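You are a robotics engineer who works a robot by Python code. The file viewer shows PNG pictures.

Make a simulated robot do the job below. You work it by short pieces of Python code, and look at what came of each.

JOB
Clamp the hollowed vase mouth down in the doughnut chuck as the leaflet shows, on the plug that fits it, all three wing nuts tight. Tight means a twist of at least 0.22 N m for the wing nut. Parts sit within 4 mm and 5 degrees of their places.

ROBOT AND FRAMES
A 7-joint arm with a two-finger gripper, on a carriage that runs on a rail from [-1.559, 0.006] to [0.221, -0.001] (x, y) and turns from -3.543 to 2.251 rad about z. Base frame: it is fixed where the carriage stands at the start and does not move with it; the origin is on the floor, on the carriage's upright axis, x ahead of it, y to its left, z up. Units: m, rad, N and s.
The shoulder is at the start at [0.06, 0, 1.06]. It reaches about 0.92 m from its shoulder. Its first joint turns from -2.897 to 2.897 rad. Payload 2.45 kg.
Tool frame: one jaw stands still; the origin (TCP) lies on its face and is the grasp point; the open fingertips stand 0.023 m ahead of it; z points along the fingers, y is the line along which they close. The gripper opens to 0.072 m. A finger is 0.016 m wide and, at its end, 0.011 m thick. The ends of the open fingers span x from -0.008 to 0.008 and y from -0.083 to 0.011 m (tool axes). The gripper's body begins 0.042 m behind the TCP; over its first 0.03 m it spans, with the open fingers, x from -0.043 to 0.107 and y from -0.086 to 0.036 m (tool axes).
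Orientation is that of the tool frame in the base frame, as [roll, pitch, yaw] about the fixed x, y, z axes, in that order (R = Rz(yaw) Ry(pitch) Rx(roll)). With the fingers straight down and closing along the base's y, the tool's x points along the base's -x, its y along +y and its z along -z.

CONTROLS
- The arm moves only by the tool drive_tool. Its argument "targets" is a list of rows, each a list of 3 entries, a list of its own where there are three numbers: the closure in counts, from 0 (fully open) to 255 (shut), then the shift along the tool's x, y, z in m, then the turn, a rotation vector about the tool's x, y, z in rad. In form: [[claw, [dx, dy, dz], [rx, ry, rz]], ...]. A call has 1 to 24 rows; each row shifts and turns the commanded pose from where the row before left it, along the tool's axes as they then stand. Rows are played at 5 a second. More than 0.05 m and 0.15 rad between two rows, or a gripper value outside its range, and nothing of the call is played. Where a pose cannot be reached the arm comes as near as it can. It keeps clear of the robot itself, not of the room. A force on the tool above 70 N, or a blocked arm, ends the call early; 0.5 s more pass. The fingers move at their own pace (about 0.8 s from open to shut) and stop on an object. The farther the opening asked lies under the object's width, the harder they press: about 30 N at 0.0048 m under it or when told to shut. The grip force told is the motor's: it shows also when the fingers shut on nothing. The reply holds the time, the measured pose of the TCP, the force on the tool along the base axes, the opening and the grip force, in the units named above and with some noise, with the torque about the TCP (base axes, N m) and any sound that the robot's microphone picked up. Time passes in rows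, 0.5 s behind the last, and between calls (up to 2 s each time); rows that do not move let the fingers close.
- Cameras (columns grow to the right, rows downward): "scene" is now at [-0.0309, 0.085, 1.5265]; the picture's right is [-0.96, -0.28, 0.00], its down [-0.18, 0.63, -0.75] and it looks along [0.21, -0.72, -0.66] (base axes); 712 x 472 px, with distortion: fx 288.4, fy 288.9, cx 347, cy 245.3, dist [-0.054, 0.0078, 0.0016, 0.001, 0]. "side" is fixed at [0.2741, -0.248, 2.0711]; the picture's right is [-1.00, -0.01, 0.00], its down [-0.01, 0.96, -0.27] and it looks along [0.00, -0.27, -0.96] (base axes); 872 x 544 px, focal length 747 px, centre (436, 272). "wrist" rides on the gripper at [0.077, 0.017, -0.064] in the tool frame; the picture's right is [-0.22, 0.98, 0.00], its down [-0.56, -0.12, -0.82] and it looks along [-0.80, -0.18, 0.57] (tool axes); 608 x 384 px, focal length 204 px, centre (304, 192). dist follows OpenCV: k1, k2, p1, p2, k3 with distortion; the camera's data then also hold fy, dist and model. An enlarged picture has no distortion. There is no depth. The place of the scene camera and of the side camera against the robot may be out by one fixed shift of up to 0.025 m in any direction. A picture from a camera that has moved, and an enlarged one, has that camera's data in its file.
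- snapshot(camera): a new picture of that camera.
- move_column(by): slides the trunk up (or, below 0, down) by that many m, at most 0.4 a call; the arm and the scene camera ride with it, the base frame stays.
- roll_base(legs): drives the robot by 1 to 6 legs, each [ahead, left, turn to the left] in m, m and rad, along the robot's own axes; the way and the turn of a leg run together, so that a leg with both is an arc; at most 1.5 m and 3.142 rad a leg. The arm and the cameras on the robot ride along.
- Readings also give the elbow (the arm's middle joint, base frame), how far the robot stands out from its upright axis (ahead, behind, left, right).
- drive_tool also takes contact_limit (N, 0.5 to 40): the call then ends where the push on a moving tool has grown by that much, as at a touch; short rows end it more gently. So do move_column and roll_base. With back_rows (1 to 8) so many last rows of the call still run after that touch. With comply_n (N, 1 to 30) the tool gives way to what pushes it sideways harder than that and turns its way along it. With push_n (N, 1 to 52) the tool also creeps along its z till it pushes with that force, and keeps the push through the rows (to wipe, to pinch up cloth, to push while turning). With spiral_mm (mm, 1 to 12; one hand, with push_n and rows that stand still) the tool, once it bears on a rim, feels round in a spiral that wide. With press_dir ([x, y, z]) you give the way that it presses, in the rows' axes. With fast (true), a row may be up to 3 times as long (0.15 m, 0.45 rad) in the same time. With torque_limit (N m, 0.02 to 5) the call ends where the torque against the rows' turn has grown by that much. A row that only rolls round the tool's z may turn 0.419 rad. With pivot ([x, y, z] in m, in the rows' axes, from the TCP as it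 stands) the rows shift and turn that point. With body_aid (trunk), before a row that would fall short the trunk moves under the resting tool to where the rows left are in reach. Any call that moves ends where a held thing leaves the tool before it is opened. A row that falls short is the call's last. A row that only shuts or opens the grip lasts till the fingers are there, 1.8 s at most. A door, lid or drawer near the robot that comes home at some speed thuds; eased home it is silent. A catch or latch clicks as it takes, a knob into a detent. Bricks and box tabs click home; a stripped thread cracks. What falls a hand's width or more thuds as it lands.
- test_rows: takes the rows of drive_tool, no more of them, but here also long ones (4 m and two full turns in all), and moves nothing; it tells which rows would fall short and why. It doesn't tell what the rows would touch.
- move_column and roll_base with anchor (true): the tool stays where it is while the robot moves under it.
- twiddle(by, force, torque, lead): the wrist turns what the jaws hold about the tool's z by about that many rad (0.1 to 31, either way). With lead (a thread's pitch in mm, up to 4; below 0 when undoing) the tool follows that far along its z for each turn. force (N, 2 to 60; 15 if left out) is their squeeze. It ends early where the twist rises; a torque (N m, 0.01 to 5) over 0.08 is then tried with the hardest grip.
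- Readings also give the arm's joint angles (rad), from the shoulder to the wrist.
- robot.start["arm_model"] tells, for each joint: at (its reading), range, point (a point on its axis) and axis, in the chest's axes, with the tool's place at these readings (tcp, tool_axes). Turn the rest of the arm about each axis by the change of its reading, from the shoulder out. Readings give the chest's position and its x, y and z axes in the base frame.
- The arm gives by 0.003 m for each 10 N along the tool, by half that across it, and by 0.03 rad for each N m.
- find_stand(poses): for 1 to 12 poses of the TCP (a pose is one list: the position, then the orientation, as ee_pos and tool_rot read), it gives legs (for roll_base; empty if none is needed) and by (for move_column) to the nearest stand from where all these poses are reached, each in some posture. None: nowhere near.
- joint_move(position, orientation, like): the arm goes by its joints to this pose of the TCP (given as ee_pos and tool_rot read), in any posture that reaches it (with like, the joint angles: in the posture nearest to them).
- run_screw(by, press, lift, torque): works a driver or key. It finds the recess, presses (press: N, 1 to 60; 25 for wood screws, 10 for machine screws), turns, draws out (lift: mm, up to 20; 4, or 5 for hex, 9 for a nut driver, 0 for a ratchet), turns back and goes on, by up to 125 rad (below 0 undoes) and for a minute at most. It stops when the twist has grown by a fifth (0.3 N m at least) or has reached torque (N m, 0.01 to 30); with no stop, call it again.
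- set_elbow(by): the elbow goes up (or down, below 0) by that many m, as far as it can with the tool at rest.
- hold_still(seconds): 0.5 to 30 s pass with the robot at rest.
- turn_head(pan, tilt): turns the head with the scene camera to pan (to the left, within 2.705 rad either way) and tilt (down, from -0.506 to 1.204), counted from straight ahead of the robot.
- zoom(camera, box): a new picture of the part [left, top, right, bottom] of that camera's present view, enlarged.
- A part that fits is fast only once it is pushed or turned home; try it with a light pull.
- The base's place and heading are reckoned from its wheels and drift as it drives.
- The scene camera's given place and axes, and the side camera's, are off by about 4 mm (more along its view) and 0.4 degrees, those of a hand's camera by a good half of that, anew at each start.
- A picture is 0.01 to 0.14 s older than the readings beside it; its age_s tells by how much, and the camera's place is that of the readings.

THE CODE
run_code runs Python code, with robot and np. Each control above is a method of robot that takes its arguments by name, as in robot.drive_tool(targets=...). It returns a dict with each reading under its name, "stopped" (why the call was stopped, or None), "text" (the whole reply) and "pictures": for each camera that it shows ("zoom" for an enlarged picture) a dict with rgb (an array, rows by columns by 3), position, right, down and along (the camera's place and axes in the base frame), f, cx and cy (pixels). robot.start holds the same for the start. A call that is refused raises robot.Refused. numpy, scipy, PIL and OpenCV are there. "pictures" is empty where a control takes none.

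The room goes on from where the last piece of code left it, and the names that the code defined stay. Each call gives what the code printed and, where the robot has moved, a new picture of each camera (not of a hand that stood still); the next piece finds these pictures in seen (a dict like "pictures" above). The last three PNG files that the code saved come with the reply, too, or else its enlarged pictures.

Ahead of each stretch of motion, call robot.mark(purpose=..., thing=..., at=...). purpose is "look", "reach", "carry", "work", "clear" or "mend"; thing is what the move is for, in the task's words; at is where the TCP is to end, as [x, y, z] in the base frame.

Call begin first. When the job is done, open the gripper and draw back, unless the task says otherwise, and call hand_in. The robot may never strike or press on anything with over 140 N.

Request:
begin()

```text
The code runs in /workdir/runs/start0.
t: 0.0
ee_pos: [-0.2881, -0.219, 1.197]
tool_rot: [3.142, 0.001, -3.141]
wrist_force: [0.4, -0.3, -0.1]
wrist_torque: [-0.01, 0.01, 0.0]
opening: 0.0718
gripper_force: 0.0
joint angles: [0.52, -0.504, -1.613, 1.792, -1.002, 1.621, -2.503]
elbow: [-0.1302, 0.0638, 1.4151]
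trunk travel left (down, up): [-0.543, 0.047]
robot x, y, heading: [-0.0001, -0.0023, 0.003]
stands out: [0.431, 1.77, 0.219, 0.304]
chest position: [0.0001, 0.0002, 1.0611]
chest axes: [[1.0, 0.0, 0.0], [0.0, 1.0, 0.0], [0.0, 0.0, 1.0]]
head pan, tilt: [-1.286, 0.723]
at 0 s; pictures: scene, wrist, side
```

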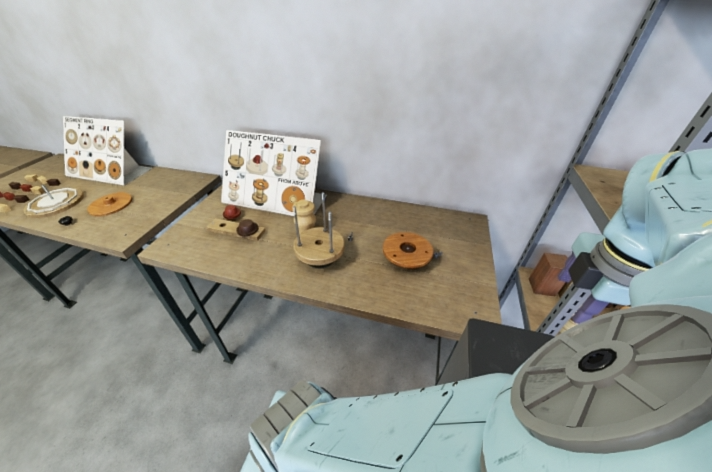

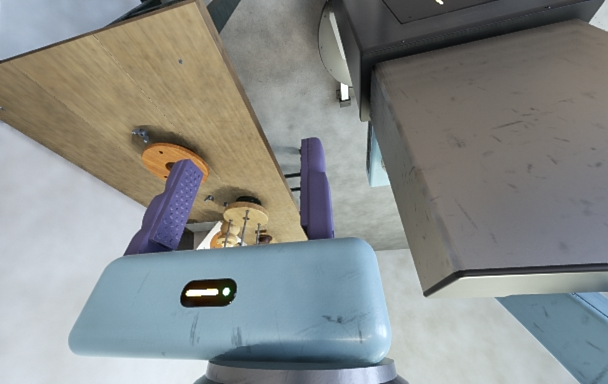

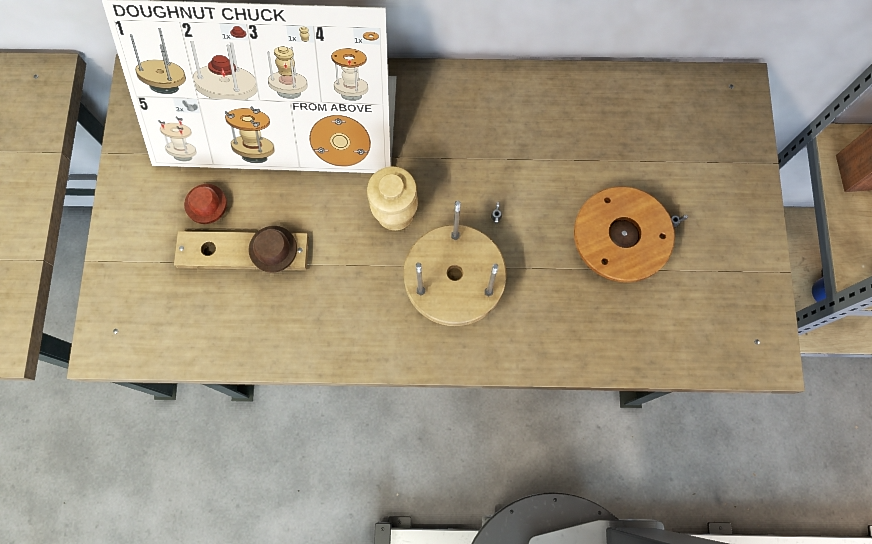

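```python
print(robot.start.keys())
print(robot.start['text'])
print(robot.start['arm_model'])
from PIL import Image
def sv(p,name):
    Image.fromarray(p['rgb']).save(name)
r=robot.zoom(camera='side',box=[100,0,400,180]); print(r['text']); sv(r['pictures']['zoom'],'a.png'); print(r['pictures']['zoom'].keys())
r=robot.zoom(camera='side',box=[160,150,340,290]); sv(r['pictures']['zoom'],'b.png')
r=robot.zoom(camera='side',box=[340,150,560,340]); sv(r['pictures']['zoom'],'c.png')
```

```text
dict_keys(['stopped', 'text', 't', 'ee_pos', 'tool_rot', 'wrist_force', 'wrist_torque', 'opening', 'gripper_force', 'joint angles', 'elbow', 'trunk travel left (down, up)', 'robot x, y, heading', 'stands out', 'chest position', 'chest axes', 'head pan, tilt', 'pictures', 'arm_model'])
t: 0.0
ee_pos: [-0.2881, -0.219, 1.197]
tool_rot: [3.142, 0.001, -3.141]
wrist_force: [0.4, -0.3, -0.1]
wrist_torque: [-0.01, 0.01, 0.0]
opening: 0.0718
gripper_force: 0.0
joint angles: [0.52, -0.504, -1.613, 1.792, -1.002, 1.621, -2.503]
elbow: [-0.1302, 0.0638, 1.4151]
trunk travel left (down, up): [-0.543, 0.047]
robot x, y, heading: [-0.0001, -0.0023, 0.003]
stands out: [0.431, 1.77, 0.219, 0.304]
chest position: [0.0001, 0.0002, 1.0611]
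chest axes: [[1.0, 0.0, 0.0], [0.0, 1.0, 0.0], [0.0, 0.0, 1.0]]
head pan, tilt: [-1.286, 0.723]
{'at': [0.52081, -0.50492, -1.61251, 1.79245, -1.00182, 1.62141, -2.50333], 'range': [[-2.86234, 2.86234], [-1.46608, 2.05949], [-2.56563, 2.56563], [0.03491, 2.56563], [-2.86234, 2.86234], [-2.86234, 2.86234], [-3.00197, 3.00197]], 'point': [[0.06, 0.0, -0.1684], [0.06, 0.0, 0.0], [0.0089, 0.0293, 0.1066], [-0.1306, 0.0652, 0.3544], [-0.1946, -0.0243, 0.365], [-0.288, -0.2184, 0.3182], [-0.288, -0.2184, 0.2482]], 'axis': [[0.0, 0.0, -1.0], [0.4975, 0.8674, 0.0], [-0.4197, 0.2407, 0.8752], [0.7378, -0.4712, 0.4834], [-0.4235, -0.8807, -0.212], [0.5158, -0.6955, -0.5001], [-0.0001, -0.0001, -1.0]], 'slides': [False, False, False, False, False, False, False], 'tcp': [-0.288, -0.2184, 0.1366], 'tool_axes': [[-1.0, 0.0, 0.0001], [0.0, 1.0, -0.0001], [-0.0001, -0.0001, -1.0]]}
2.91 times; it has an f, cx and cy of its own
dict_keys(['position', 'right', 'down', 'along', 'f', 'cx', 'cy', 'age_s', 'rgb'])
at 0 s; pictures: a.png, b.png, c.png
```

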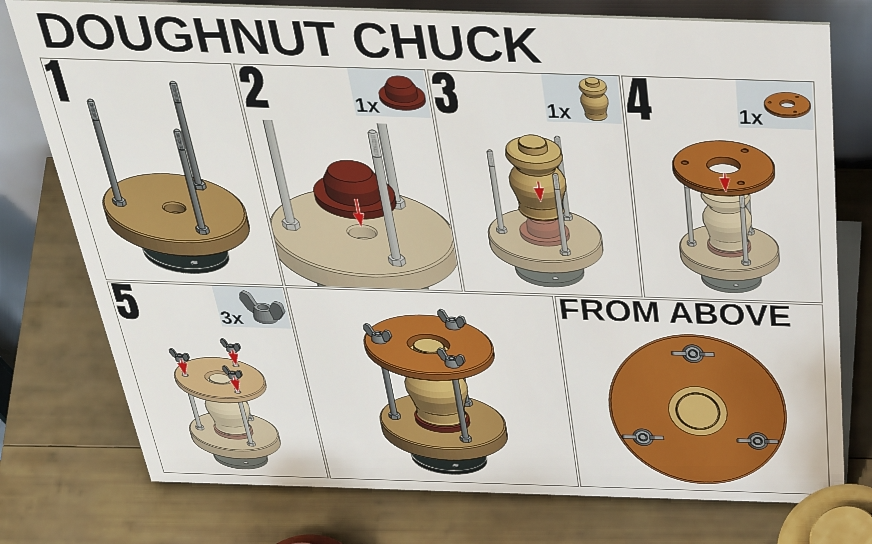

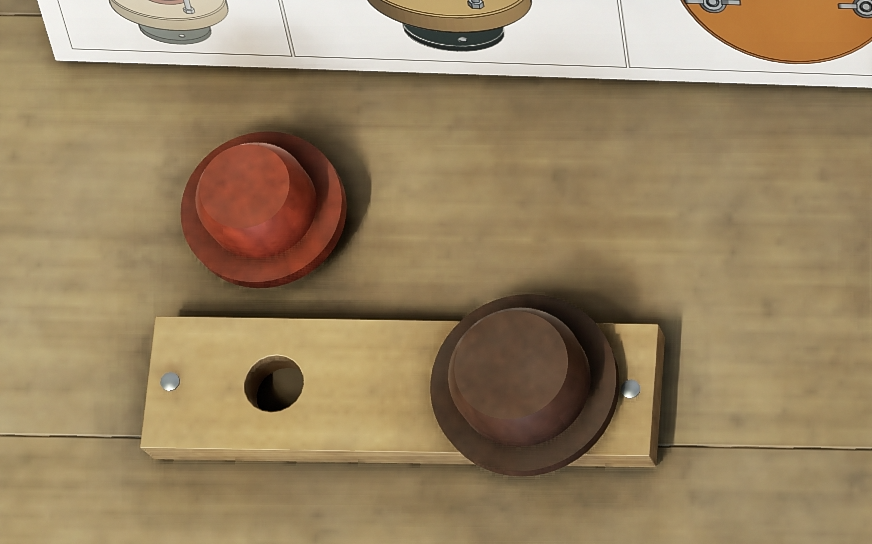

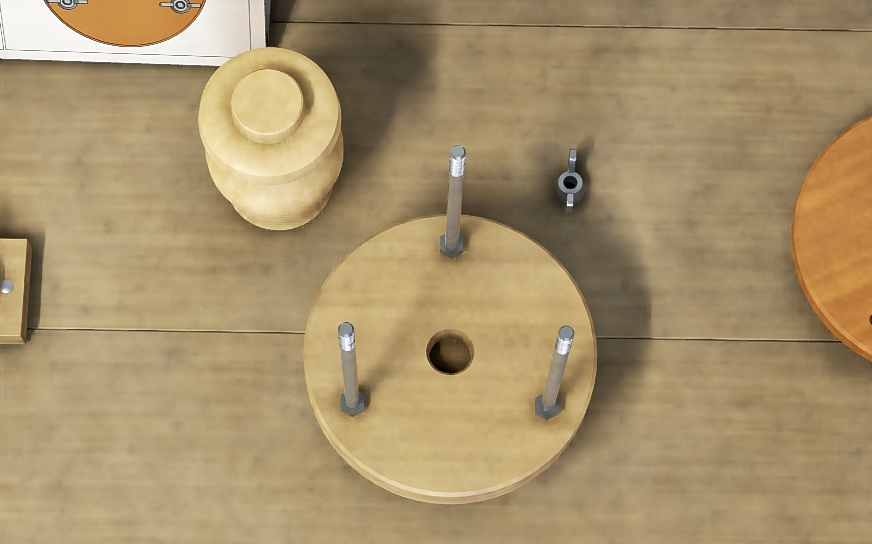

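```python
Z={}
def zm(cam,box,name):
    r=robot.zoom(camera=cam,box=box); p=r['pictures']['zoom']; sv(p,name+'.png'); Z[name]=p; return p
zm('side',[555,160,725,300],'a')
zm('scene',[370,215,460,285],'b')
zm('scene',[275,185,385,275],'c')
```

```text
at 0 s; pictures: a.png, b.png, c.png
```

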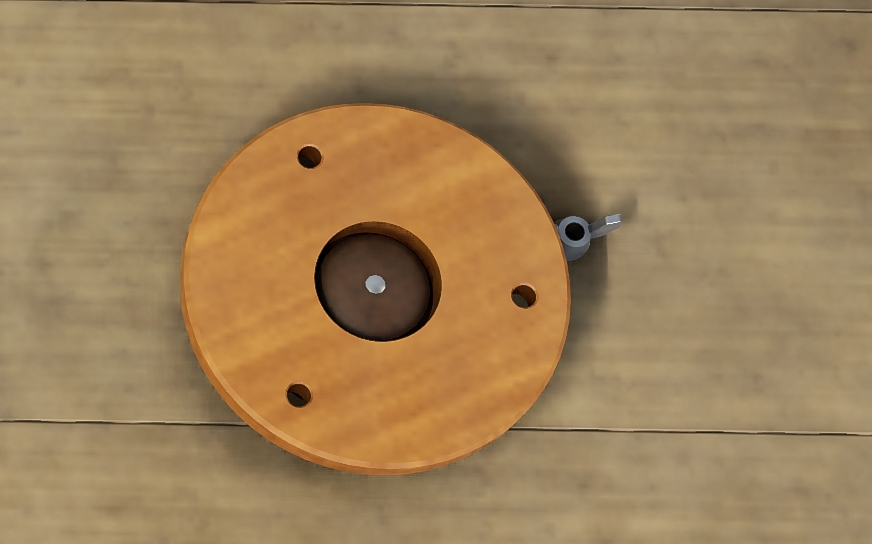

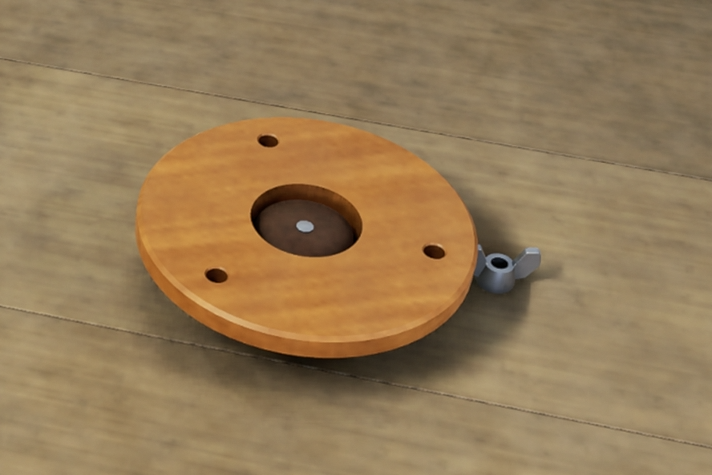

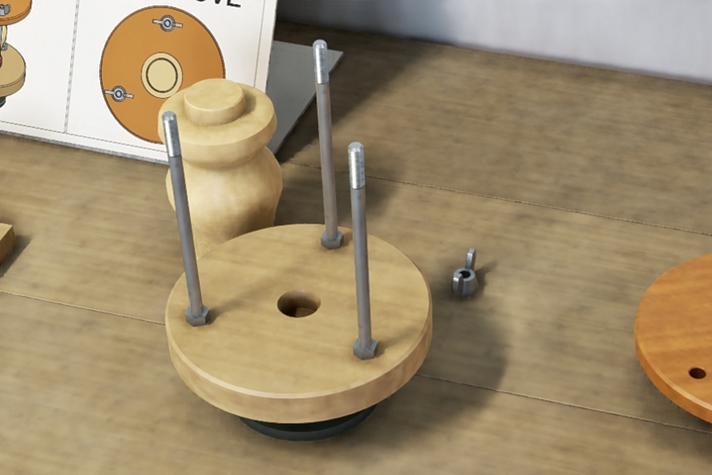

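```python
zm('wrist',[115,115,225,190],'a')
zm('wrist',[185,180,295,255],'b')
zm('scene',[195,190,285,255],'c')
```

```text
at 0 s; pictures: a.png, b.png, c.png
```

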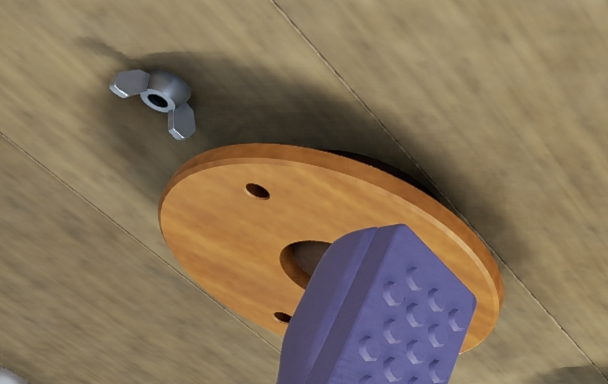

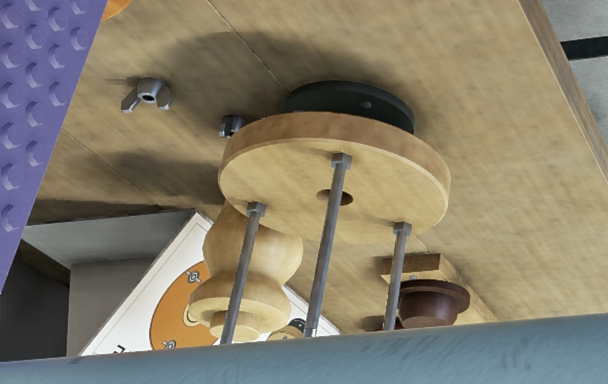

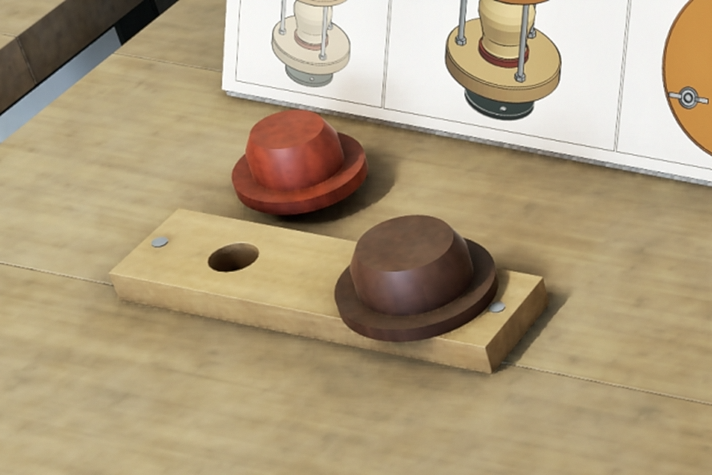

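```python
def ray(p,u,v):
    d=np.array(p['along'])+np.array(p['right'])*(u-p['cx'])/p['f']+np.array(p['down'])*(v-p['cy'])/p['f']
    return np.array(p['position'],float), d/np.linalg.norm(d)
def tri(*obs):
    A=np.zeros((3,3));b=np.zeros(3);rs=[]
    for p,u,v in obs:
        o,d=ray(p,u,v);M=np.eye(3)-np.outer(d,d);A+=M;b+=M@o;rs.append((o,M))
    x=np.linalg.solve(A,b)
    return x,[round(float(np.linalg.norm(M@(x-o))),4) for o,M in rs]
def onz(p,u,v,z):
    o,d=ray(p,u,v);return o+d*(z-o[2])/d[2]
def proj(p,x):
    d=np.array(x)-np.array(p['position']);a=d@np.array(p['along'])
    return np.stack([p['cx']+p['f']*(d@np.array(p['right']))/a,p['cy']+p['f']*(d@np.array(p['down']))/a],-1)
np.set_printoptions(precision=4,suppress=True)
Z['w_ring']=Z['a'];Z['w_chuck']=Z['b'];Z['c_plug']=Z['c']
def zq(cam,box,name):
    p=robot.zoom(camera=cam,box=box)['pictures']['zoom'];Z[name]=p;return p
zq('side',[160,150,340,290],'s_plug');zq('side',[340,150,560,340],'s_chuck');zq('side',[555,160,725,300],'s_ring')
zq('scene',[370,215,460,285],'c_ring');zq('scene',[275,185,385,275],'c_chuck')
for k in ['s_plug','c_plug','w_ring']: print(k,{a:b for a,b in Z[k].items() if a!='rgb'})
S,C,W=Z['s_chuck'],Z['c_chuck'],Z['w_chuck']
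print('hole',tri((S,450,352),(C,298.5,303.5)))
print('hole w',tri((S,450,352),(W,335,197)),tri((C,298.5,303.5),(W,335,197)))
print('rodfar',tri((S,458,151),(C,319.5,43)))
print('rodL',tri((S,346,328),(C,169,115)))
print('rodR',tri((S,566,332),(C,356,146)))
print('vase top',tri((S,266.5,102),(C,214,96)))
print('nut1',tri((S,570,182),(C,464,274)),tri((S,570,182),(W,148,97)),tri((C,464,274),(W,148,97)))
S,C,W=Z['s_ring'],Z['c_ring'],Z['w_ring']
print('ring h1',tri((S,310,156),(C,268,141)))
print('ring h2',tri((S,299,395),(C,216.5,275)))
print('ring h3',tri((S,524,296),(C,434,251)),tri((S,524,296),(W,258,191)),tri((C,434,251),(W,258,191)))
print('stand pin',tri((S,375,284),(C,305,226)))
print('nut2',tri((S,574.5,231.5),(C,499.5,262.5)),tri((S,574.5,231.5),(W,157,100)),tri((C,499.5,262.5),(W,157,100)))
S,C=Z['s_plug'],Z['c_plug']
print('red top',tri((S,243,185),(C,287,129)))
print('brown top',tri((S,510,362),(C,407,243)))
print('rack hole',tri((S,273.5,383),(C,233,257)))
print('rack pin',tri((S,169.5,381),(C,159.5,242)),tri((S,631,388),(C,496,307)))
```

```text
s_plug {'position': array([ 0.2741, -0.248 ,  2.0711]), 'right': array([-0.9999, -0.0116,  0.    ]), 'down': array([-0.0112,  0.9625, -0.271 ]), 'along': array([ 0.0031, -0.271 , -0.9626]), 'f': 2903.8, 'cx': 1158.7, 'cy': 474.1, 'age_s': 0.043}
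c_plug {'position': array([-0.0309,  0.085 ,  1.5265]), 'right': array([-0.96, -0.28,  0.  ]), 'down': array([-0.185 ,  0.6343, -0.7506]), 'along': array([ 0.2101, -0.7206, -0.6607]), 'f': 2070.8, 'cx': 1135.8, 'cy': 405.0, 'age_s': 0.04}
w_ring {'position': array([-0.367 , -0.2021,  1.2606]), 'right': array([ 0.2164,  0.9763, -0.0013]), 'down': array([ 0.5614, -0.1233,  0.8183]), 'along': array([ 0.7988, -0.1778, -0.5748]), 'f': 1043.7, 'cx': 990.1, 'cy': 394.2, 'age_s': 0.016}
hole (array([ 0.2508, -0.5692,  0.9181]), [0.0039, 0.0039])
hole w (array([ 0.2498, -0.5685,  0.9046]), [0.0069, 0.0069]) (array([ 0.257 , -0.5697,  0.9054]), [0.0071, 0.0071])
rodfar (array([ 0.251 , -0.6323,  1.0659]), [0.0041, 0.0041])
rodL (array([ 0.3049, -0.5396,  1.0651]), [0.0037, 0.0037])
rodR (array([ 0.1973, -0.5388,  1.0661]), [0.0035, 0.0035])
vase top (array([ 0.3542, -0.6962,  0.9709]), [0.0042, 0.0042])
nut1 (array([ 0.1785, -0.692 ,  0.8609]), [0.0044, 0.0044]) (array([ 0.1772, -0.6925,  0.8463]), [0.0076, 0.0076]) (array([ 0.185 , -0.6949,  0.846 ]), [0.0074, 0.0074])
ring h1 (array([-0.0036, -0.7046,  0.8983]), [0.0047, 0.0047])
ring h2 (array([ 0.0061, -0.5969,  0.8993]), [0.0041, 0.0041])
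ring h3 (array([-0.091 , -0.6418,  0.9   ]), [0.0044, 0.0044]) (array([-0.0941, -0.641 ,  0.8857]), [0.0084, 0.0084]) (array([-0.0877, -0.6428,  0.886 ]), [0.008, 0.008])
stand pin (array([-0.0295, -0.648 ,  0.8952]), [0.0042, 0.0042])
nut2 (array([-0.1266, -0.6843,  0.8638]), [0.0045, 0.0045]) (array([-0.1302, -0.6843,  0.8487]), [0.0084, 0.0084]) (array([-0.1237, -0.6869,  0.8483]), [0.008, 0.008])
red top (array([ 0.6813, -0.7042,  0.8881]), [0.0044, 0.0044])
brown top (array([ 0.5574, -0.6233,  0.894 ]), [0.0037, 0.0037])
rack hole (array([ 0.6676, -0.6219,  0.8628]), [0.0044, 0.0044])
rack pin (array([ 0.713 , -0.6223,  0.8629]), [0.0043, 0.0043]) (array([ 0.5114, -0.6209,  0.8649]), [0.0044, 0.0044])
at 0 s; pictures: 013_zoom.png, 014_zoom.png, 015_zoom.png
```

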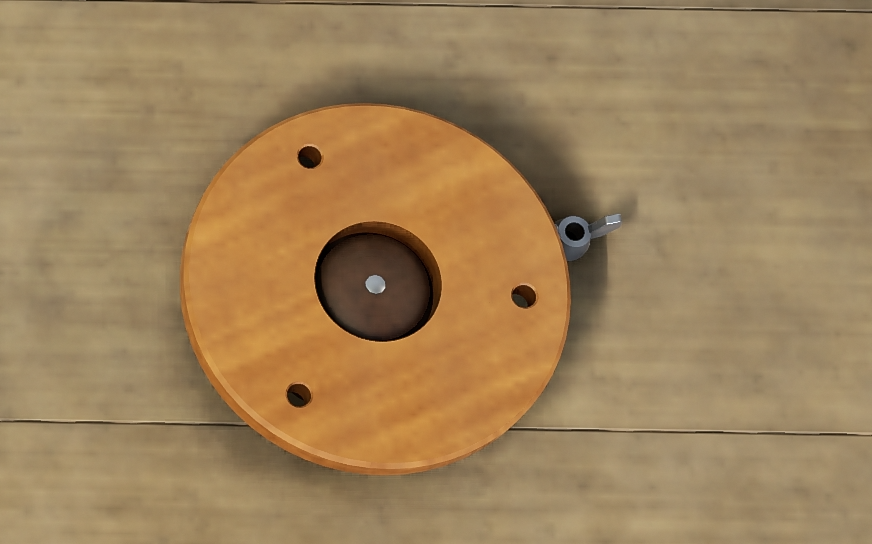

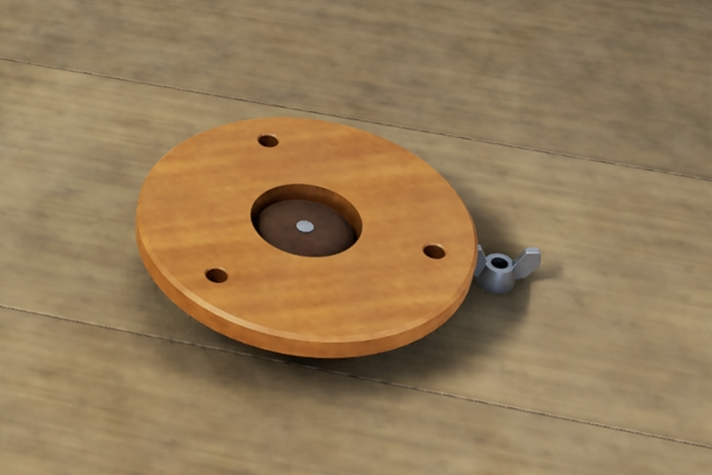

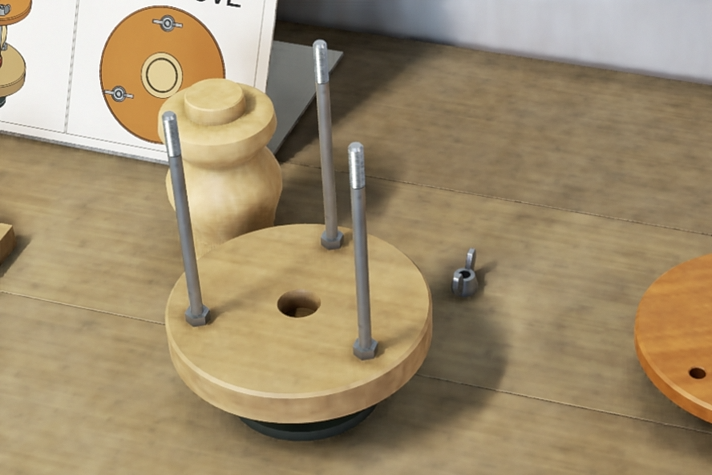

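```python
zm('scene',[520,140,712,350],'c_hand')
zm('scene',[205,195,265,235],'c_red')
zm('side',[175,15,325,109],'s_leaf')
```

```text
at 0 s; pictures: c_hand.png, c_red.png, s_leaf.png
```

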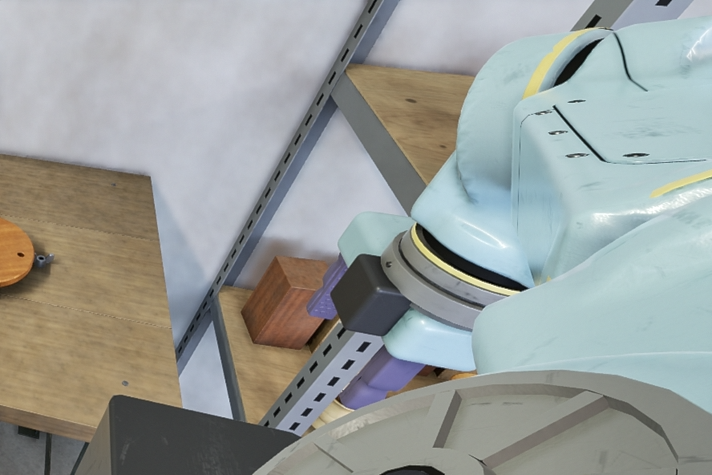

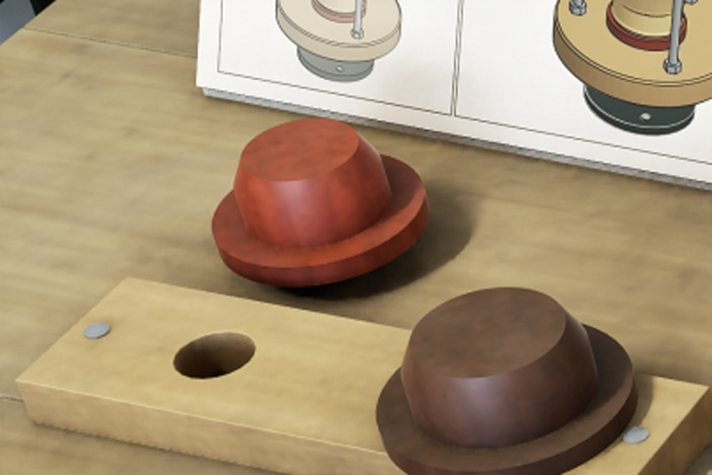

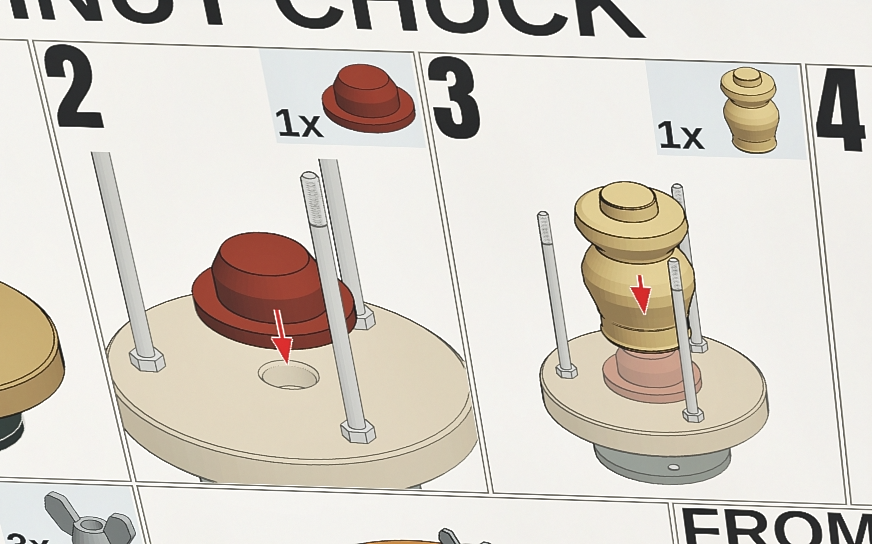

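```python
import cv2
def around(cam,u,v,name,w=None):
    W,H={'side':(872,544),'scene':(712,472),'wrist':(608,384)}[cam]
    w=w or W/6; h=w*H/W
    l=min(max(u-w/2,0),W-w); t=min(max(v-h/2,0),H-h)
    return zq(cam,[int(l),int(t),int(l+w),int(t+h)],name)
around('side',757,342,'s_k1');around('side',731,86,'s_k2');around('side',115,331,'s_k3')
around('scene',474,300,'c_k1');around('scene',477,218,'c_k2');around('scene',168,247,'c_k3')
around('wrist',180,61,'w_k1');around('wrist',1,108,'w_k2')
def grid(im,step=50):
    im=im.copy()
    for x in range(0,im.shape[1],step):
        cv2.line(im,(x,0),(x,8),(255,0,0),1);cv2.putText(im,str(x),(x+1,18),0,0.35,(255,0,0),1)
    for y in range(0,im.shape[0],step):
        cv2.line(im,(0,y),(8,y),(255,0,0),1);cv2.putText(im,str(y),(10,y+4),0,0.35,(255,0,0),1)
    return im
def blob(name):
    im=Z[name]['rgb'].astype(int); m=((im[...,2]-im[...,0])>-12).astype(np.uint8)
    n,l,st,c=cv2.connectedComponentsWithStats(m)
    return [(np.round(c[i]+0.5,1),st[i,2],st[i,3]) for i in range(1,n) if 40<st[i,4]<900 and st[i,2]<40 and st[i,3]<40]
ims=[]
for k in ['s_k1','s_k2','s_k3','c_k1','c_k2','c_k3','w_k1','w_k2']:
    print(k,Z[k]['rgb'].shape,blob(k)); ims.append(cv2.resize(Z[k]['rgb'],(436,272)))
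Image.fromarray(np.vstack([np.hstack(ims[:3]),np.hstack(ims[3:6]),np.hstack(ims[6:]+ims[:1])])).save('a.png')
```

```text
s_k1 (544, 872, 3) [(array([439.5, 274. ]), np.int32(29), np.int32(30))]
s_k2 (544, 872, 3) [(array([441.5, 278. ]), np.int32(28), np.int32(26))]
s_k3 (544, 872, 3) [(array([443. , 275.3]), np.int32(28), np.int32(29))]
c_k1 (475, 712, 3) [(array([362.3, 311.9]), np.int32(17), np.int32(14))]
c_k2 (475, 712, 3) [(array([312.5, 249.4]), np.int32(13), np.int32(7))]
c_k3 (475, 712, 3) [(array([630.4, 106. ]), np.int32(11), np.int32(6)), (array([109.5, 171.2]), np.int32(12), np.int32(6)), (array([369.5, 228.5]), np.int32(13), np.int32(7))]
w_k1 (384, 608, 3) [(array([311.2, 196.5]), np.int32(30), np.int32(29))]
w_k2 (384, 608, 3) [(array([ 17.2, 196.7]), np.int32(35), np.int32(21))]
at 0 s; pictures: a.png
```

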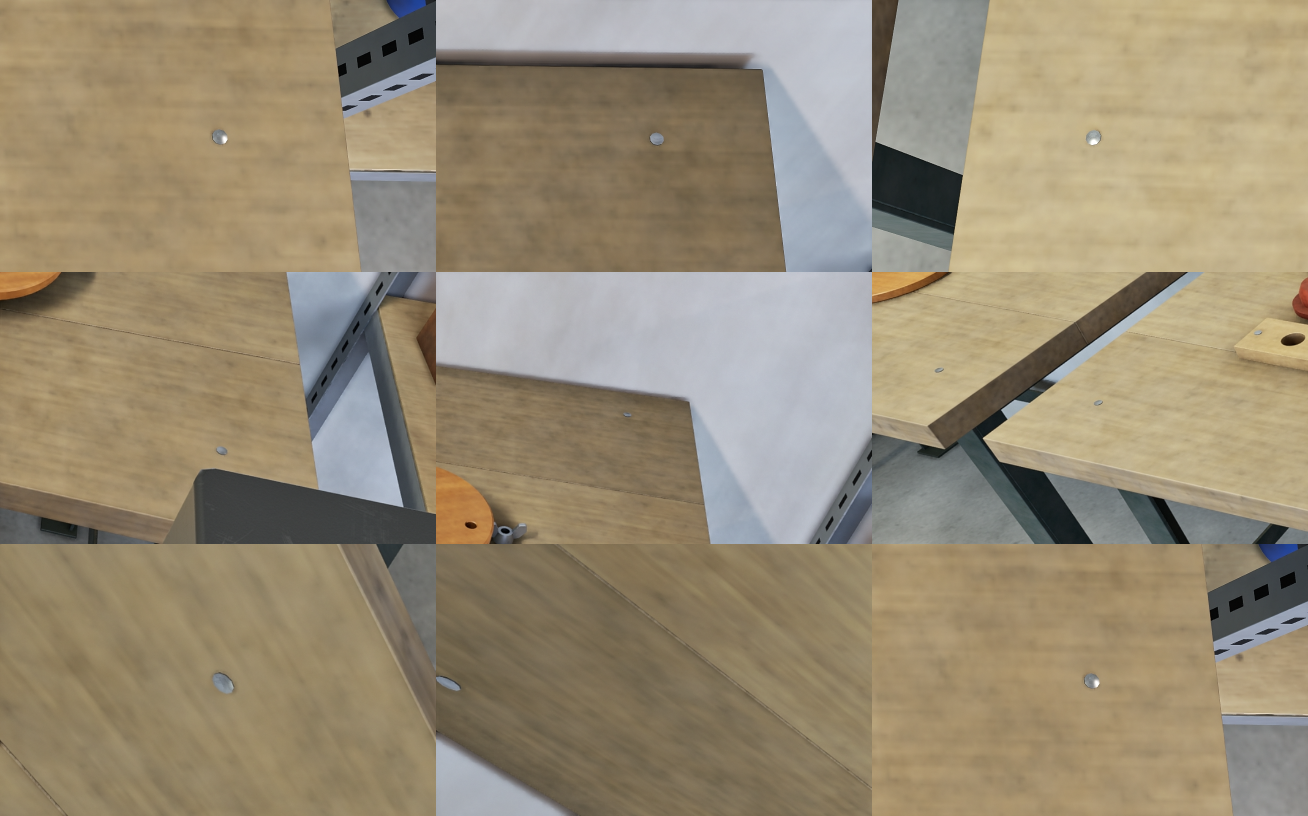

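```python
from scipy.spatial.transform import Rotation as Rot
from scipy.optimize import least_squares
OBS=[]  # (point, picture, u, v)
def ob(pt,*a):
    for i in range(0,len(a),3): OBS.append((pt,a[i],a[i+1],a[i+2]))
ob('k1','s_k1',439.5,274,'c_k1',362.3,311.9,'w_k1',311.2,196.5)
ob('k2','s_k2',441.5,278,'c_k2',312.5,249.4,'w_k2',17,196.7)
ob('k3','s_k3',443,275.3,'c_k3',369.5,228.5)
ob('hole','s_chuck',450,352,'c_chuck',298.5,303.5,'w_chuck',335,197)
ob('rodF','s_chuck',458,151,'c_chuck',319.5,43)
ob('rodL','s_chuck',346,328,'c_chuck',169,115)
ob('rodR','s_chuck',566,332,'c_chuck',356,146)
ob('vase','s_chuck',266.5,102,'c_chuck',214,96)
ob('nut1','s_chuck',570,182,'c_chuck',464,274,'w_chuck',148,97)
ob('h1','s_ring',310,156,'c_ring',268,141)
ob('h2','s_ring',299,395,'c_ring',216.5,275)
ob('h3','s_ring',524,296,'c_ring',434,251,'w_ring',258,191)
ob('pin','s_ring',375,284,'c_ring',305,226)
ob('nut2','s_ring',574.5,231.5,'c_ring',499.5,262.5,'w_ring',157,100)
ob('red','s_plug',243,185,'c_plug',287,129,'c_red',299.5,149)
ob('brown','s_plug',510,362,'c_plug',407,243,'c_red',488.5,332.5)
ob('rh','s_plug',273.5,383,'c_plug',233,257,'c_red',214,355.5)
ob('rp1','s_plug',169.5,381,'c_plug',159.5,242,'c_red',96.5,330)
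ob('rp2','s_plug',631,388,'c_plug',496,307)
SAMEZ=[['k1','k2','k3'],['rodF','rodL','rodR'],['h1','h2','h3'],['nut1','nut2'],['rp1','rp2']]
CAL={'s':np.zeros(6),'c':np.zeros(6),'w':np.zeros(6),'shift':np.zeros(3)}
def cor(name,cal=None,p=None):
    cal=cal or CAL; p=p or Z[name]; k=name[0]
    R=np.stack([p['right'],p['down'],p['along']],1).astype(float)
    U,_,Vt=np.linalg.svd(R);R=U@Vt
    pos=np.array(p['position'])+R@cal[k][:3]+(cal['shift'] if k!='w' else 0)
    R=R@Rot.from_rotvec(cal[k][3:]).as_matrix()
    q=dict(p);q.update(position=pos,right=R[:,0],down=R[:,1],along=R[:,2]);return q
def bundle():
    global CAL,P
    names=sorted({o[0] for o in OBS})
    x0=np.concatenate([np.zeros(21)]+[tri(*[(Z[o[1]],o[2],o[3]) for o in OBS if o[0]==n])[0] for n in names])
    def un(x): return {'s':x[:6],'c':x[6:12],'w':x[12:18],'shift':x[18:21]},{n:x[21+3*i:24+3*i] for i,n in enumerate(names)}
    def res(x):
        cal,P=un(x);r=[];cc={n:cor(n,cal) for n in {o[1] for o in OBS}}
        for pt,pic,u,v in OBS: r+=list((proj(cc[pic],P[pt])-[u,v])/0.8)
        sg=np.array([.003,.003,.005,.005,.005,.005])
        r+=list(cal['s']/sg)+list(cal['c']/sg)+list(cal['w']/sg/0.55)+list(cal['shift']/0.012)
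        for g in SAMEZ:
            for n in g[1:]: r.append((P[n][2]-P[g[0]][2])/0.0002)
        return np.array(r)
    s=least_squares(res,x0,x_scale=0.001)
    CAL,P=un(s.x);cov=np.linalg.inv(s.jac.T@s.jac);sd=np.sqrt(np.diag(cov))
    print('cost',s.cost,len(s.fun));print(CAL)
    for i,n in enumerate(names):print(n,P[n],sd[21+3*i:24+3*i])
bundle()
```

```text
cost 12.05072849738972 125
{'s': array([-0.0009,  0.0001,  0.0015,  0.0013, -0.0031, -0.0007]), 'c': array([ 0.0004,  0.0008, -0.0009,  0.0038,  0.0036,  0.0048]), 'w': array([-0.0002,  0.0002, -0.0005, -0.0022,  0.0012, -0.0001]), 'shift': array([ 0.0039,  0.0094, -0.0148])}
brown [ 0.5628 -0.6171  0.8812] [0.0073 0.0041 0.0043]
h1 [ 0.0006 -0.6995  0.8814] [0.0038 0.0043 0.0041]
h2 [ 0.0105 -0.592   0.8814] [0.0038 0.0036 0.0042]
h3 [-0.0872 -0.637   0.8814] [0.0033 0.0039 0.0041]
hole [ 0.2561 -0.5636  0.9027] [0.0052 0.0035 0.004 ]
k1 [-0.2455 -0.4712  0.8332] [0.0027 0.0029 0.0046]
k2 [-0.2477 -0.943   0.8331] [0.003  0.0064 0.0047]
k3 [ 0.8184 -0.476   0.8332] [0.0091 0.0037 0.0046]
nut1 [ 0.1835 -0.6872  0.8444] [0.0048 0.0043 0.0044]
nut2 [-0.1232 -0.6802  0.8444] [0.0032 0.0042 0.0044]
pin [-0.0254 -0.6431  0.8774] [0.0036 0.004  0.0042]
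red [ 0.6858 -0.698   0.8766] [0.0083 0.0048 0.0045]
rh [ 0.6727 -0.6161  0.8503] [0.0081 0.0043 0.0046]
rodF [ 0.2557 -0.6267  1.0508] [0.0052 0.0037 0.0032]
rodL [ 0.3099 -0.5335  1.0508] [0.0055 0.0032 0.0032]
rodR [ 0.2022 -0.5329  1.0508] [0.0049 0.0031 0.0032]
rp1 [ 0.7176 -0.6163  0.8514] [0.0084 0.0043 0.0046]
rp2 [ 0.5167 -0.6154  0.8514] [0.007  0.0041 0.0046]
vase [ 0.3591 -0.6905  0.9568] [0.0059 0.0044 0.0039]
at 0 s; pictures: none, as the robot has not moved
```

```python
def circ(c,r,n=90):
    t=np.linspace(0,2*np.pi,n,endpoint=False);return np.array(c)+np.stack([r*np.cos(t),r*np.sin(t),0*t],1)
def overlay(name,curves,scale=1,crop=None,col=(0,255,255)):
    p=cor(name);im=cv2.resize(p['rgb'],None,fx=scale,fy=scale,interpolation=cv2.INTER_CUBIC)
    for c in curves:
        uv=proj(p,c)*scale-0.5
        for q in uv:
            if abs(q).max()<1e4: cv2.circle(im,(int(round(q[0])),int(round(q[1]))),0,col,-1)
    if crop is not None:
        c0,w,h=crop;q=proj(p,c0)*scale
        im=cv2.copyMakeBorder(im,h,h,w,w,cv2.BORDER_CONSTANT)
        x,y=int(q[0])+w//2,int(q[1])+h//2;im=im[y:y+h,x:x+w]
    return im
def lathe(c,prof): return [circ(np.array(c)+[0,0,dz],r) for r,dz in prof]
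around('side',206,203,'s_red');around('side',393,198,'s_vase');around('scene',306,215,'c_vase',w=100)
prof=[(0.0195,0),(0.0235,-0.012),(0.0235,-0.023),(0.035,-0.023),(0.035,-0.031)]
a=overlay('s_red',lathe(P['red'],prof),3,(P['red']-[0,0,.02],700,650));b=overlay('c_red',lathe(P['red'],prof),3,(P['red']-[0,0,.02],700,650))
Image.fromarray(np.hstack([a,b])).save('a.png')
prof=[(0.0145,0),(0.0145,-0.009),(0.029,-0.009),(0.029,-0.016),(0.03,-0.058),(0.022,-0.1235)]
prof=[(0.018,0),(0.018,-0.009),(0.036,-0.009),(0.036,-0.016),(0.037,-0.058),(0.028,-0.1235)]
a=overlay('s_vase',lathe(P['vase'],prof),2,(P['vase']-[0,0,.05],700,800));b=overlay('c_vase',lathe(P['vase'],prof),3,(P['vase']-[0,0,.05],700,800))
Image.fromarray(np.hstack([a,b])).save('b.png')
RC=(P['h1']+P['h2']+P['h3'])/3;print(RC,[np.linalg.norm(P[k]-RC) for k in('h1','h2','h3')])
prof=[(0.026,0),(0.026,-0.012),(0.082,-0.002),(0.082,-0.012)]
a=overlay('s_ring',lathe(RC,prof),2,(RC,860,800));b=overlay('c_ring',lathe(RC,prof),2,(RC,800,800));c=overlay('w_ring',lathe(RC,prof),2,(RC,800,800))
Image.fromarray(np.hstack([b,c])).save('c.png')
```

```text
[-0.0254 -0.6428  0.8814] [np.float64(0.06234775456583118), np.float64(0.06225458823281392), np.float64(0.06211773388912419)]
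at 0 s; pictures: a.png, b.png, c.png
```

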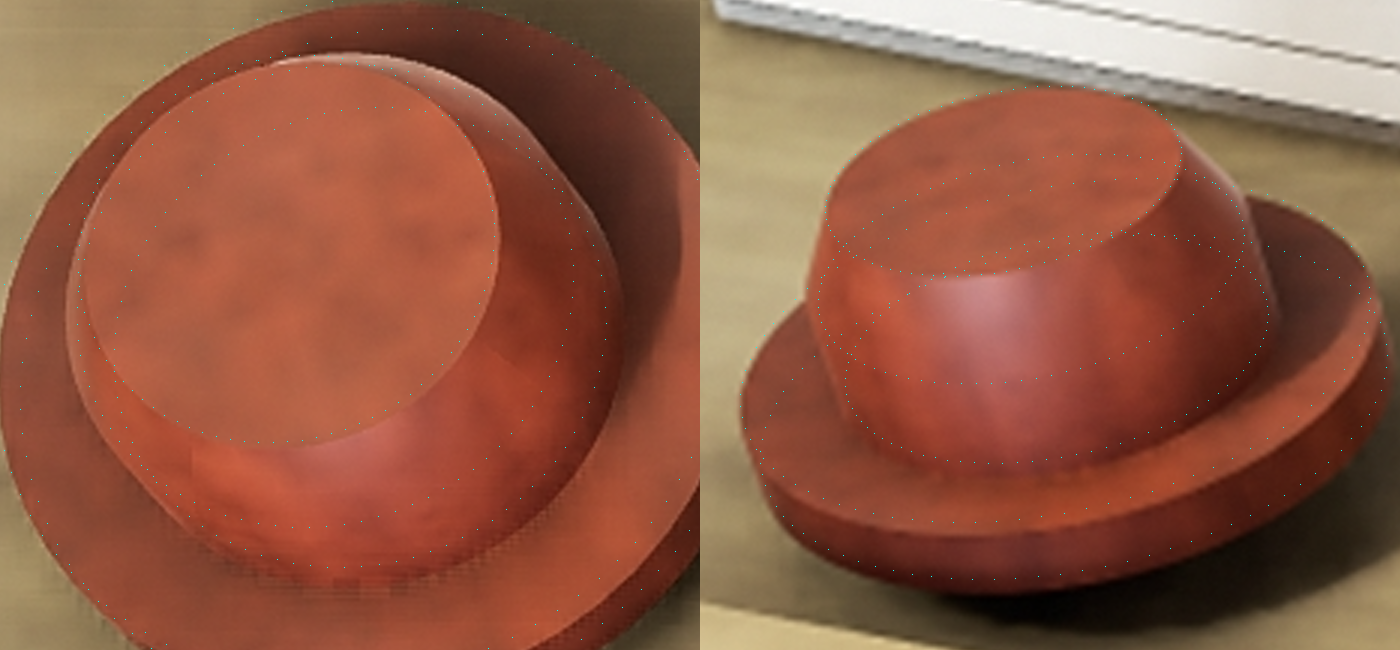

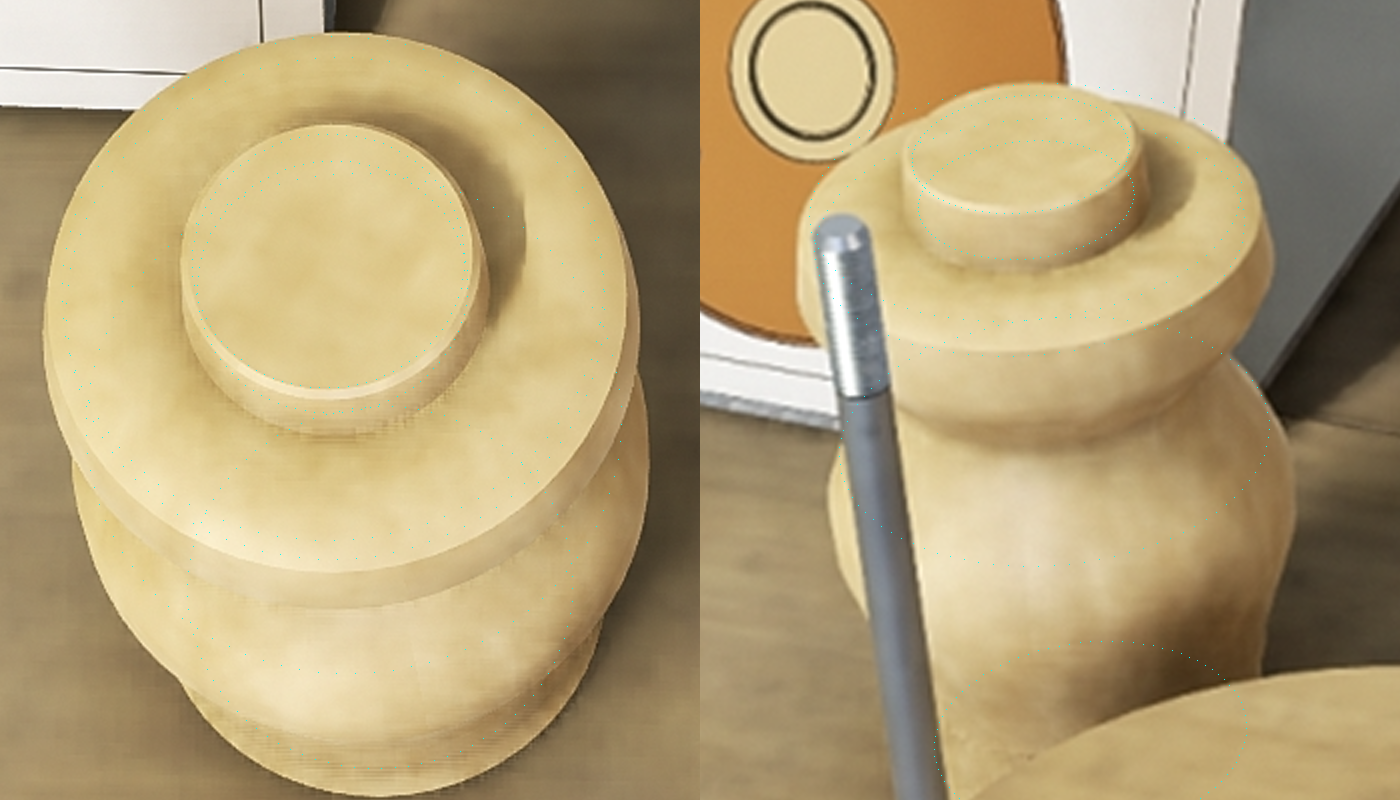

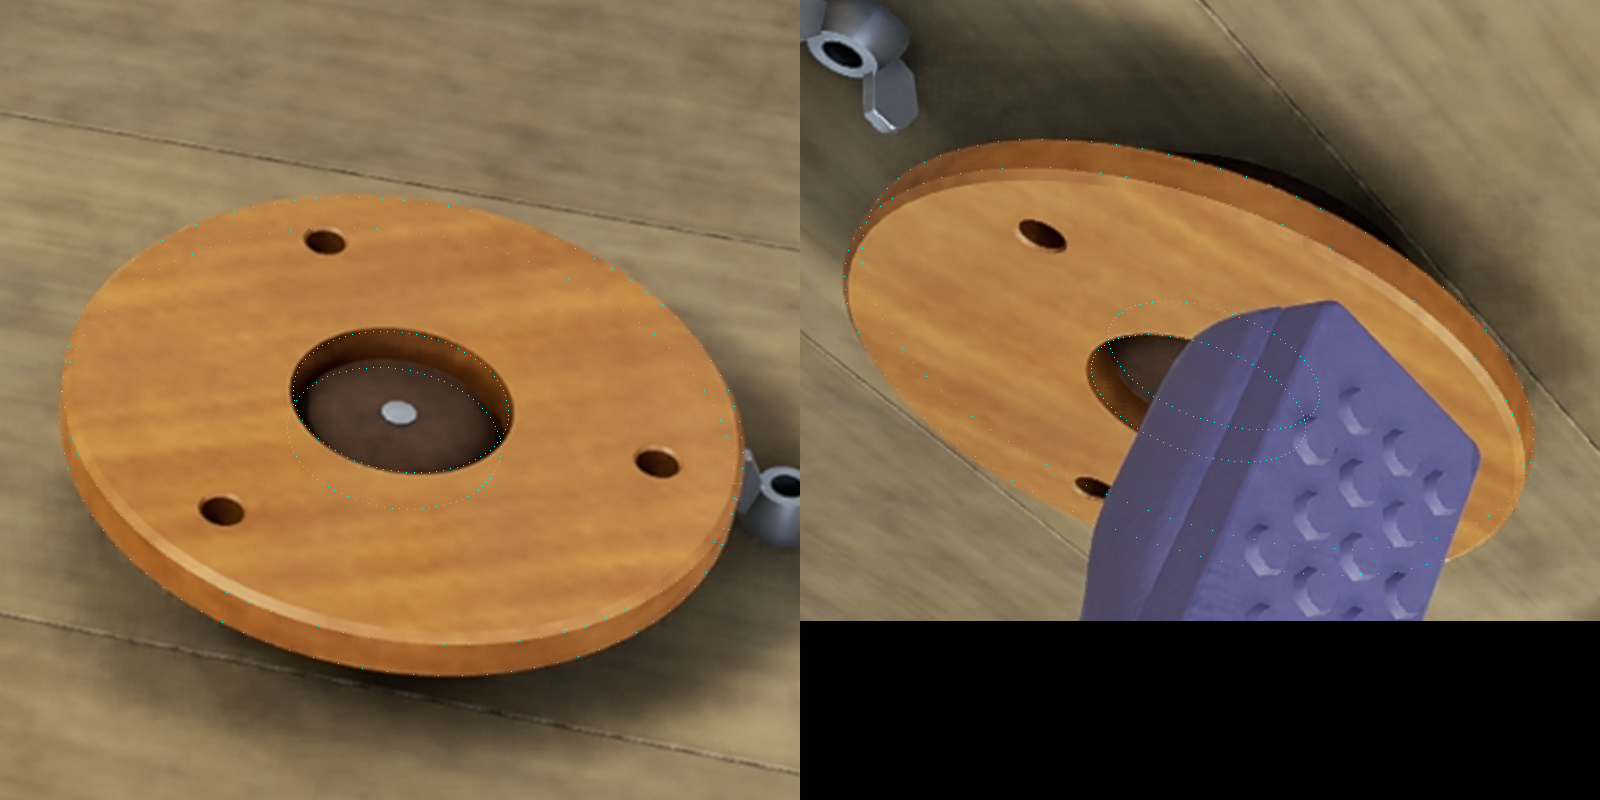

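```python
AM=robot.start['arm_model']
q0=np.array(AM['at']);QR=np.array(AM['range']);PT=np.array(AM['point']);AX=np.array(AM['axis']);AX/=np.linalg.norm(AX,axis=1)[:,None]
def fk(q,base=(0,0,0,1.0611),pts=False):
    R=Rot.from_euler('z',base[2]).as_matrix();t=np.array([base[0],base[1],base[3]]);out=[]
    for i in range(7):
        out.append(R@PT[i]+t)
        Ri=Rot.from_rotvec(AX[i]*(q[i]-q0[i])).as_matrix()
        t=t+R@(PT[i]-Ri@PT[i]);R=R@Ri
    p=R@np.array(AM['tcp'])+t;Rt=R@np.array(AM['tool_axes']).T
    return (p,Rt,np.array(out)) if pts else (p,Rt)
def ik(p,R,qi,base,w3=0.02):
    def f(q):
        pp,RR=fk(q,base);return np.concatenate([(pp-p)*10,Rot.from_matrix(RR@R.T).as_rotvec()*2,[w3*q[2]],0.001*(q-qi)])
    s=least_squares(f,np.clip(qi,QR[:,0]+1e-3,QR[:,1]-1e-3),bounds=(QR[:,0],QR[:,1]));return s.x,np.linalg.norm(s.fun[:6])
def Rapp(az,pitch):
    # fingers point along azimuth az, pitched down by pitch (deg); camera side (x) up/ahead
    a,t=np.radians(az),np.radians(pitch);h=np.array([np.cos(a),np.sin(a),0]);u=np.array([0,0,1.])
    z=h*np.cos(t)-u*np.sin(t);x=h*np.sin(t)+u*np.cos(t);return np.stack([x,np.cross(z,x),z],1)
Z['s_full']=robot.start['pictures']['side'];zq('scene',[205,115,345,225],'c_leaf');sv(Z['c_leaf'],'a.png')
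print('nut3',onz(cor('w_chuck'),236,127,0.8444))
print('leaf bottom',onz(cor('s_full'),151,166,0.835),onz(cor('s_full'),389,173,0.835))
print('edge',onz(cor('s_full'),68,380,0.8325),onz(cor('s_full'),803,392,0.8325))
print('brown r',onz(cor('s_plug'),591,385,0.8812-0.022)-P['brown'])
B=(0.13,0,-np.pi/2,1.0611)
qi=np.array([0,1.0,0,1.2,0,1,0.])
for n,p,R in [('plug',P['red']+[0,0,-0.005],Rapp(-70,35)),('plug',P['red']+[0,0,-0.005],Rapp(-80,35)),('hole',P['hole']+[0,0,.03],Rapp(-90,35)),('hole',P['hole']+[0,0,.03],Rapp(-90,35)),('hole',P['hole']+[0,0.1,.06],Rapp(-90,35)),('holeup',P['hole']+[0,0,.19],Rapp(-90,35)),
  ('vase',P['vase']+[0,0,.013],Rapp(-90,90)),('vaseup',P['vase']+[0,0,.15],Rapp(-90,90)),('vaseup',P['hole']+[0,0,.3],Rapp(-90,90)),('ring',RC+[0,0,.02],Rapp(-90,90)),('nut2',P['nut2']+[0,0,.013],Rapp(-90,90)),('rodF',P['rodF']+[0,0,.03],Rapp(-90,90)),('rodF',P['rodF']+[0,0,.03],Rapp(0,90))]:
    print(n,*ik(p,R,qi,B))
zm('wrist',[230,115,390,255],'w_fix');zm('wrist',[50,140,420,384],'w_body')
```

```text
nut3 [ 0.2352 -0.6458  0.8444]
leaf bottom [ 0.7936 -0.7728  0.835 ] [ 0.372  -0.7644  0.835 ]
edge [ 0.8862 -0.3938  0.8325] [-0.3117 -0.3896  0.8325]
brown r [-0.0304  0.0029 -0.022 ]
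plug [-0.7908  1.39    0.0034  0.6774  2.0899 -0.4557  1.5155] 4.039542059598369e-06
plug [-0.8219  1.4782  0.0043  0.4732  2.2795 -0.7104  1.544 ] 6.79849905459039e-06
hole [-0.9375  0.8584 -0.7614  2.2945  2.8623  0.8337  0.484 ] 0.0003898212477091087
hole [-0.9375  0.8584 -0.7614  2.2945  2.8623  0.8337  0.484 ] 0.0003898212477091087
hole [-1.2106  0.7735 -0.9312  2.5656  2.8623  0.8953  0.5209] 0.06076168191403305
holeup [-0.3393  0.2993  0.0021  2.2185  0.8768 -0.4771  2.7509] 4.9209966602542295e-06
vase [-0.4402  0.9982 -0.2116  1.0107 -0.1891  1.3583  3.002 ] 0.00011537362155310214
vaseup [-0.3496  0.9134 -0.0033  0.7455 -0.5547  1.7889  2.9319] 1.7763335771344715e-06
vaseup [-0.247   0.4039 -0.0025  1.3916 -0.4776  1.6073  2.9077] 2.045475590083745e-06
ring [ 0.2569  0.9081 -0.0062  1.4308 -0.241   0.9362  2.6287] 2.429106206770764e-06
nut2 [ 0.3854  1.1368 -0.0051  1.0569 -0.2952  1.1103  2.4501] 1.9063747657548422e-06
rodF [-0.2207  0.6328 -0.0039  1.3777 -0.3729  1.3346  2.9829] 2.2588606538817884e-06
rodF [-0.2195  0.6327 -0.002   1.3778 -0.3741  1.3345  1.413 ] 1.1309166021016231e-06
at 0 s; pictures: a.png, w_fix.png, w_body.png
```

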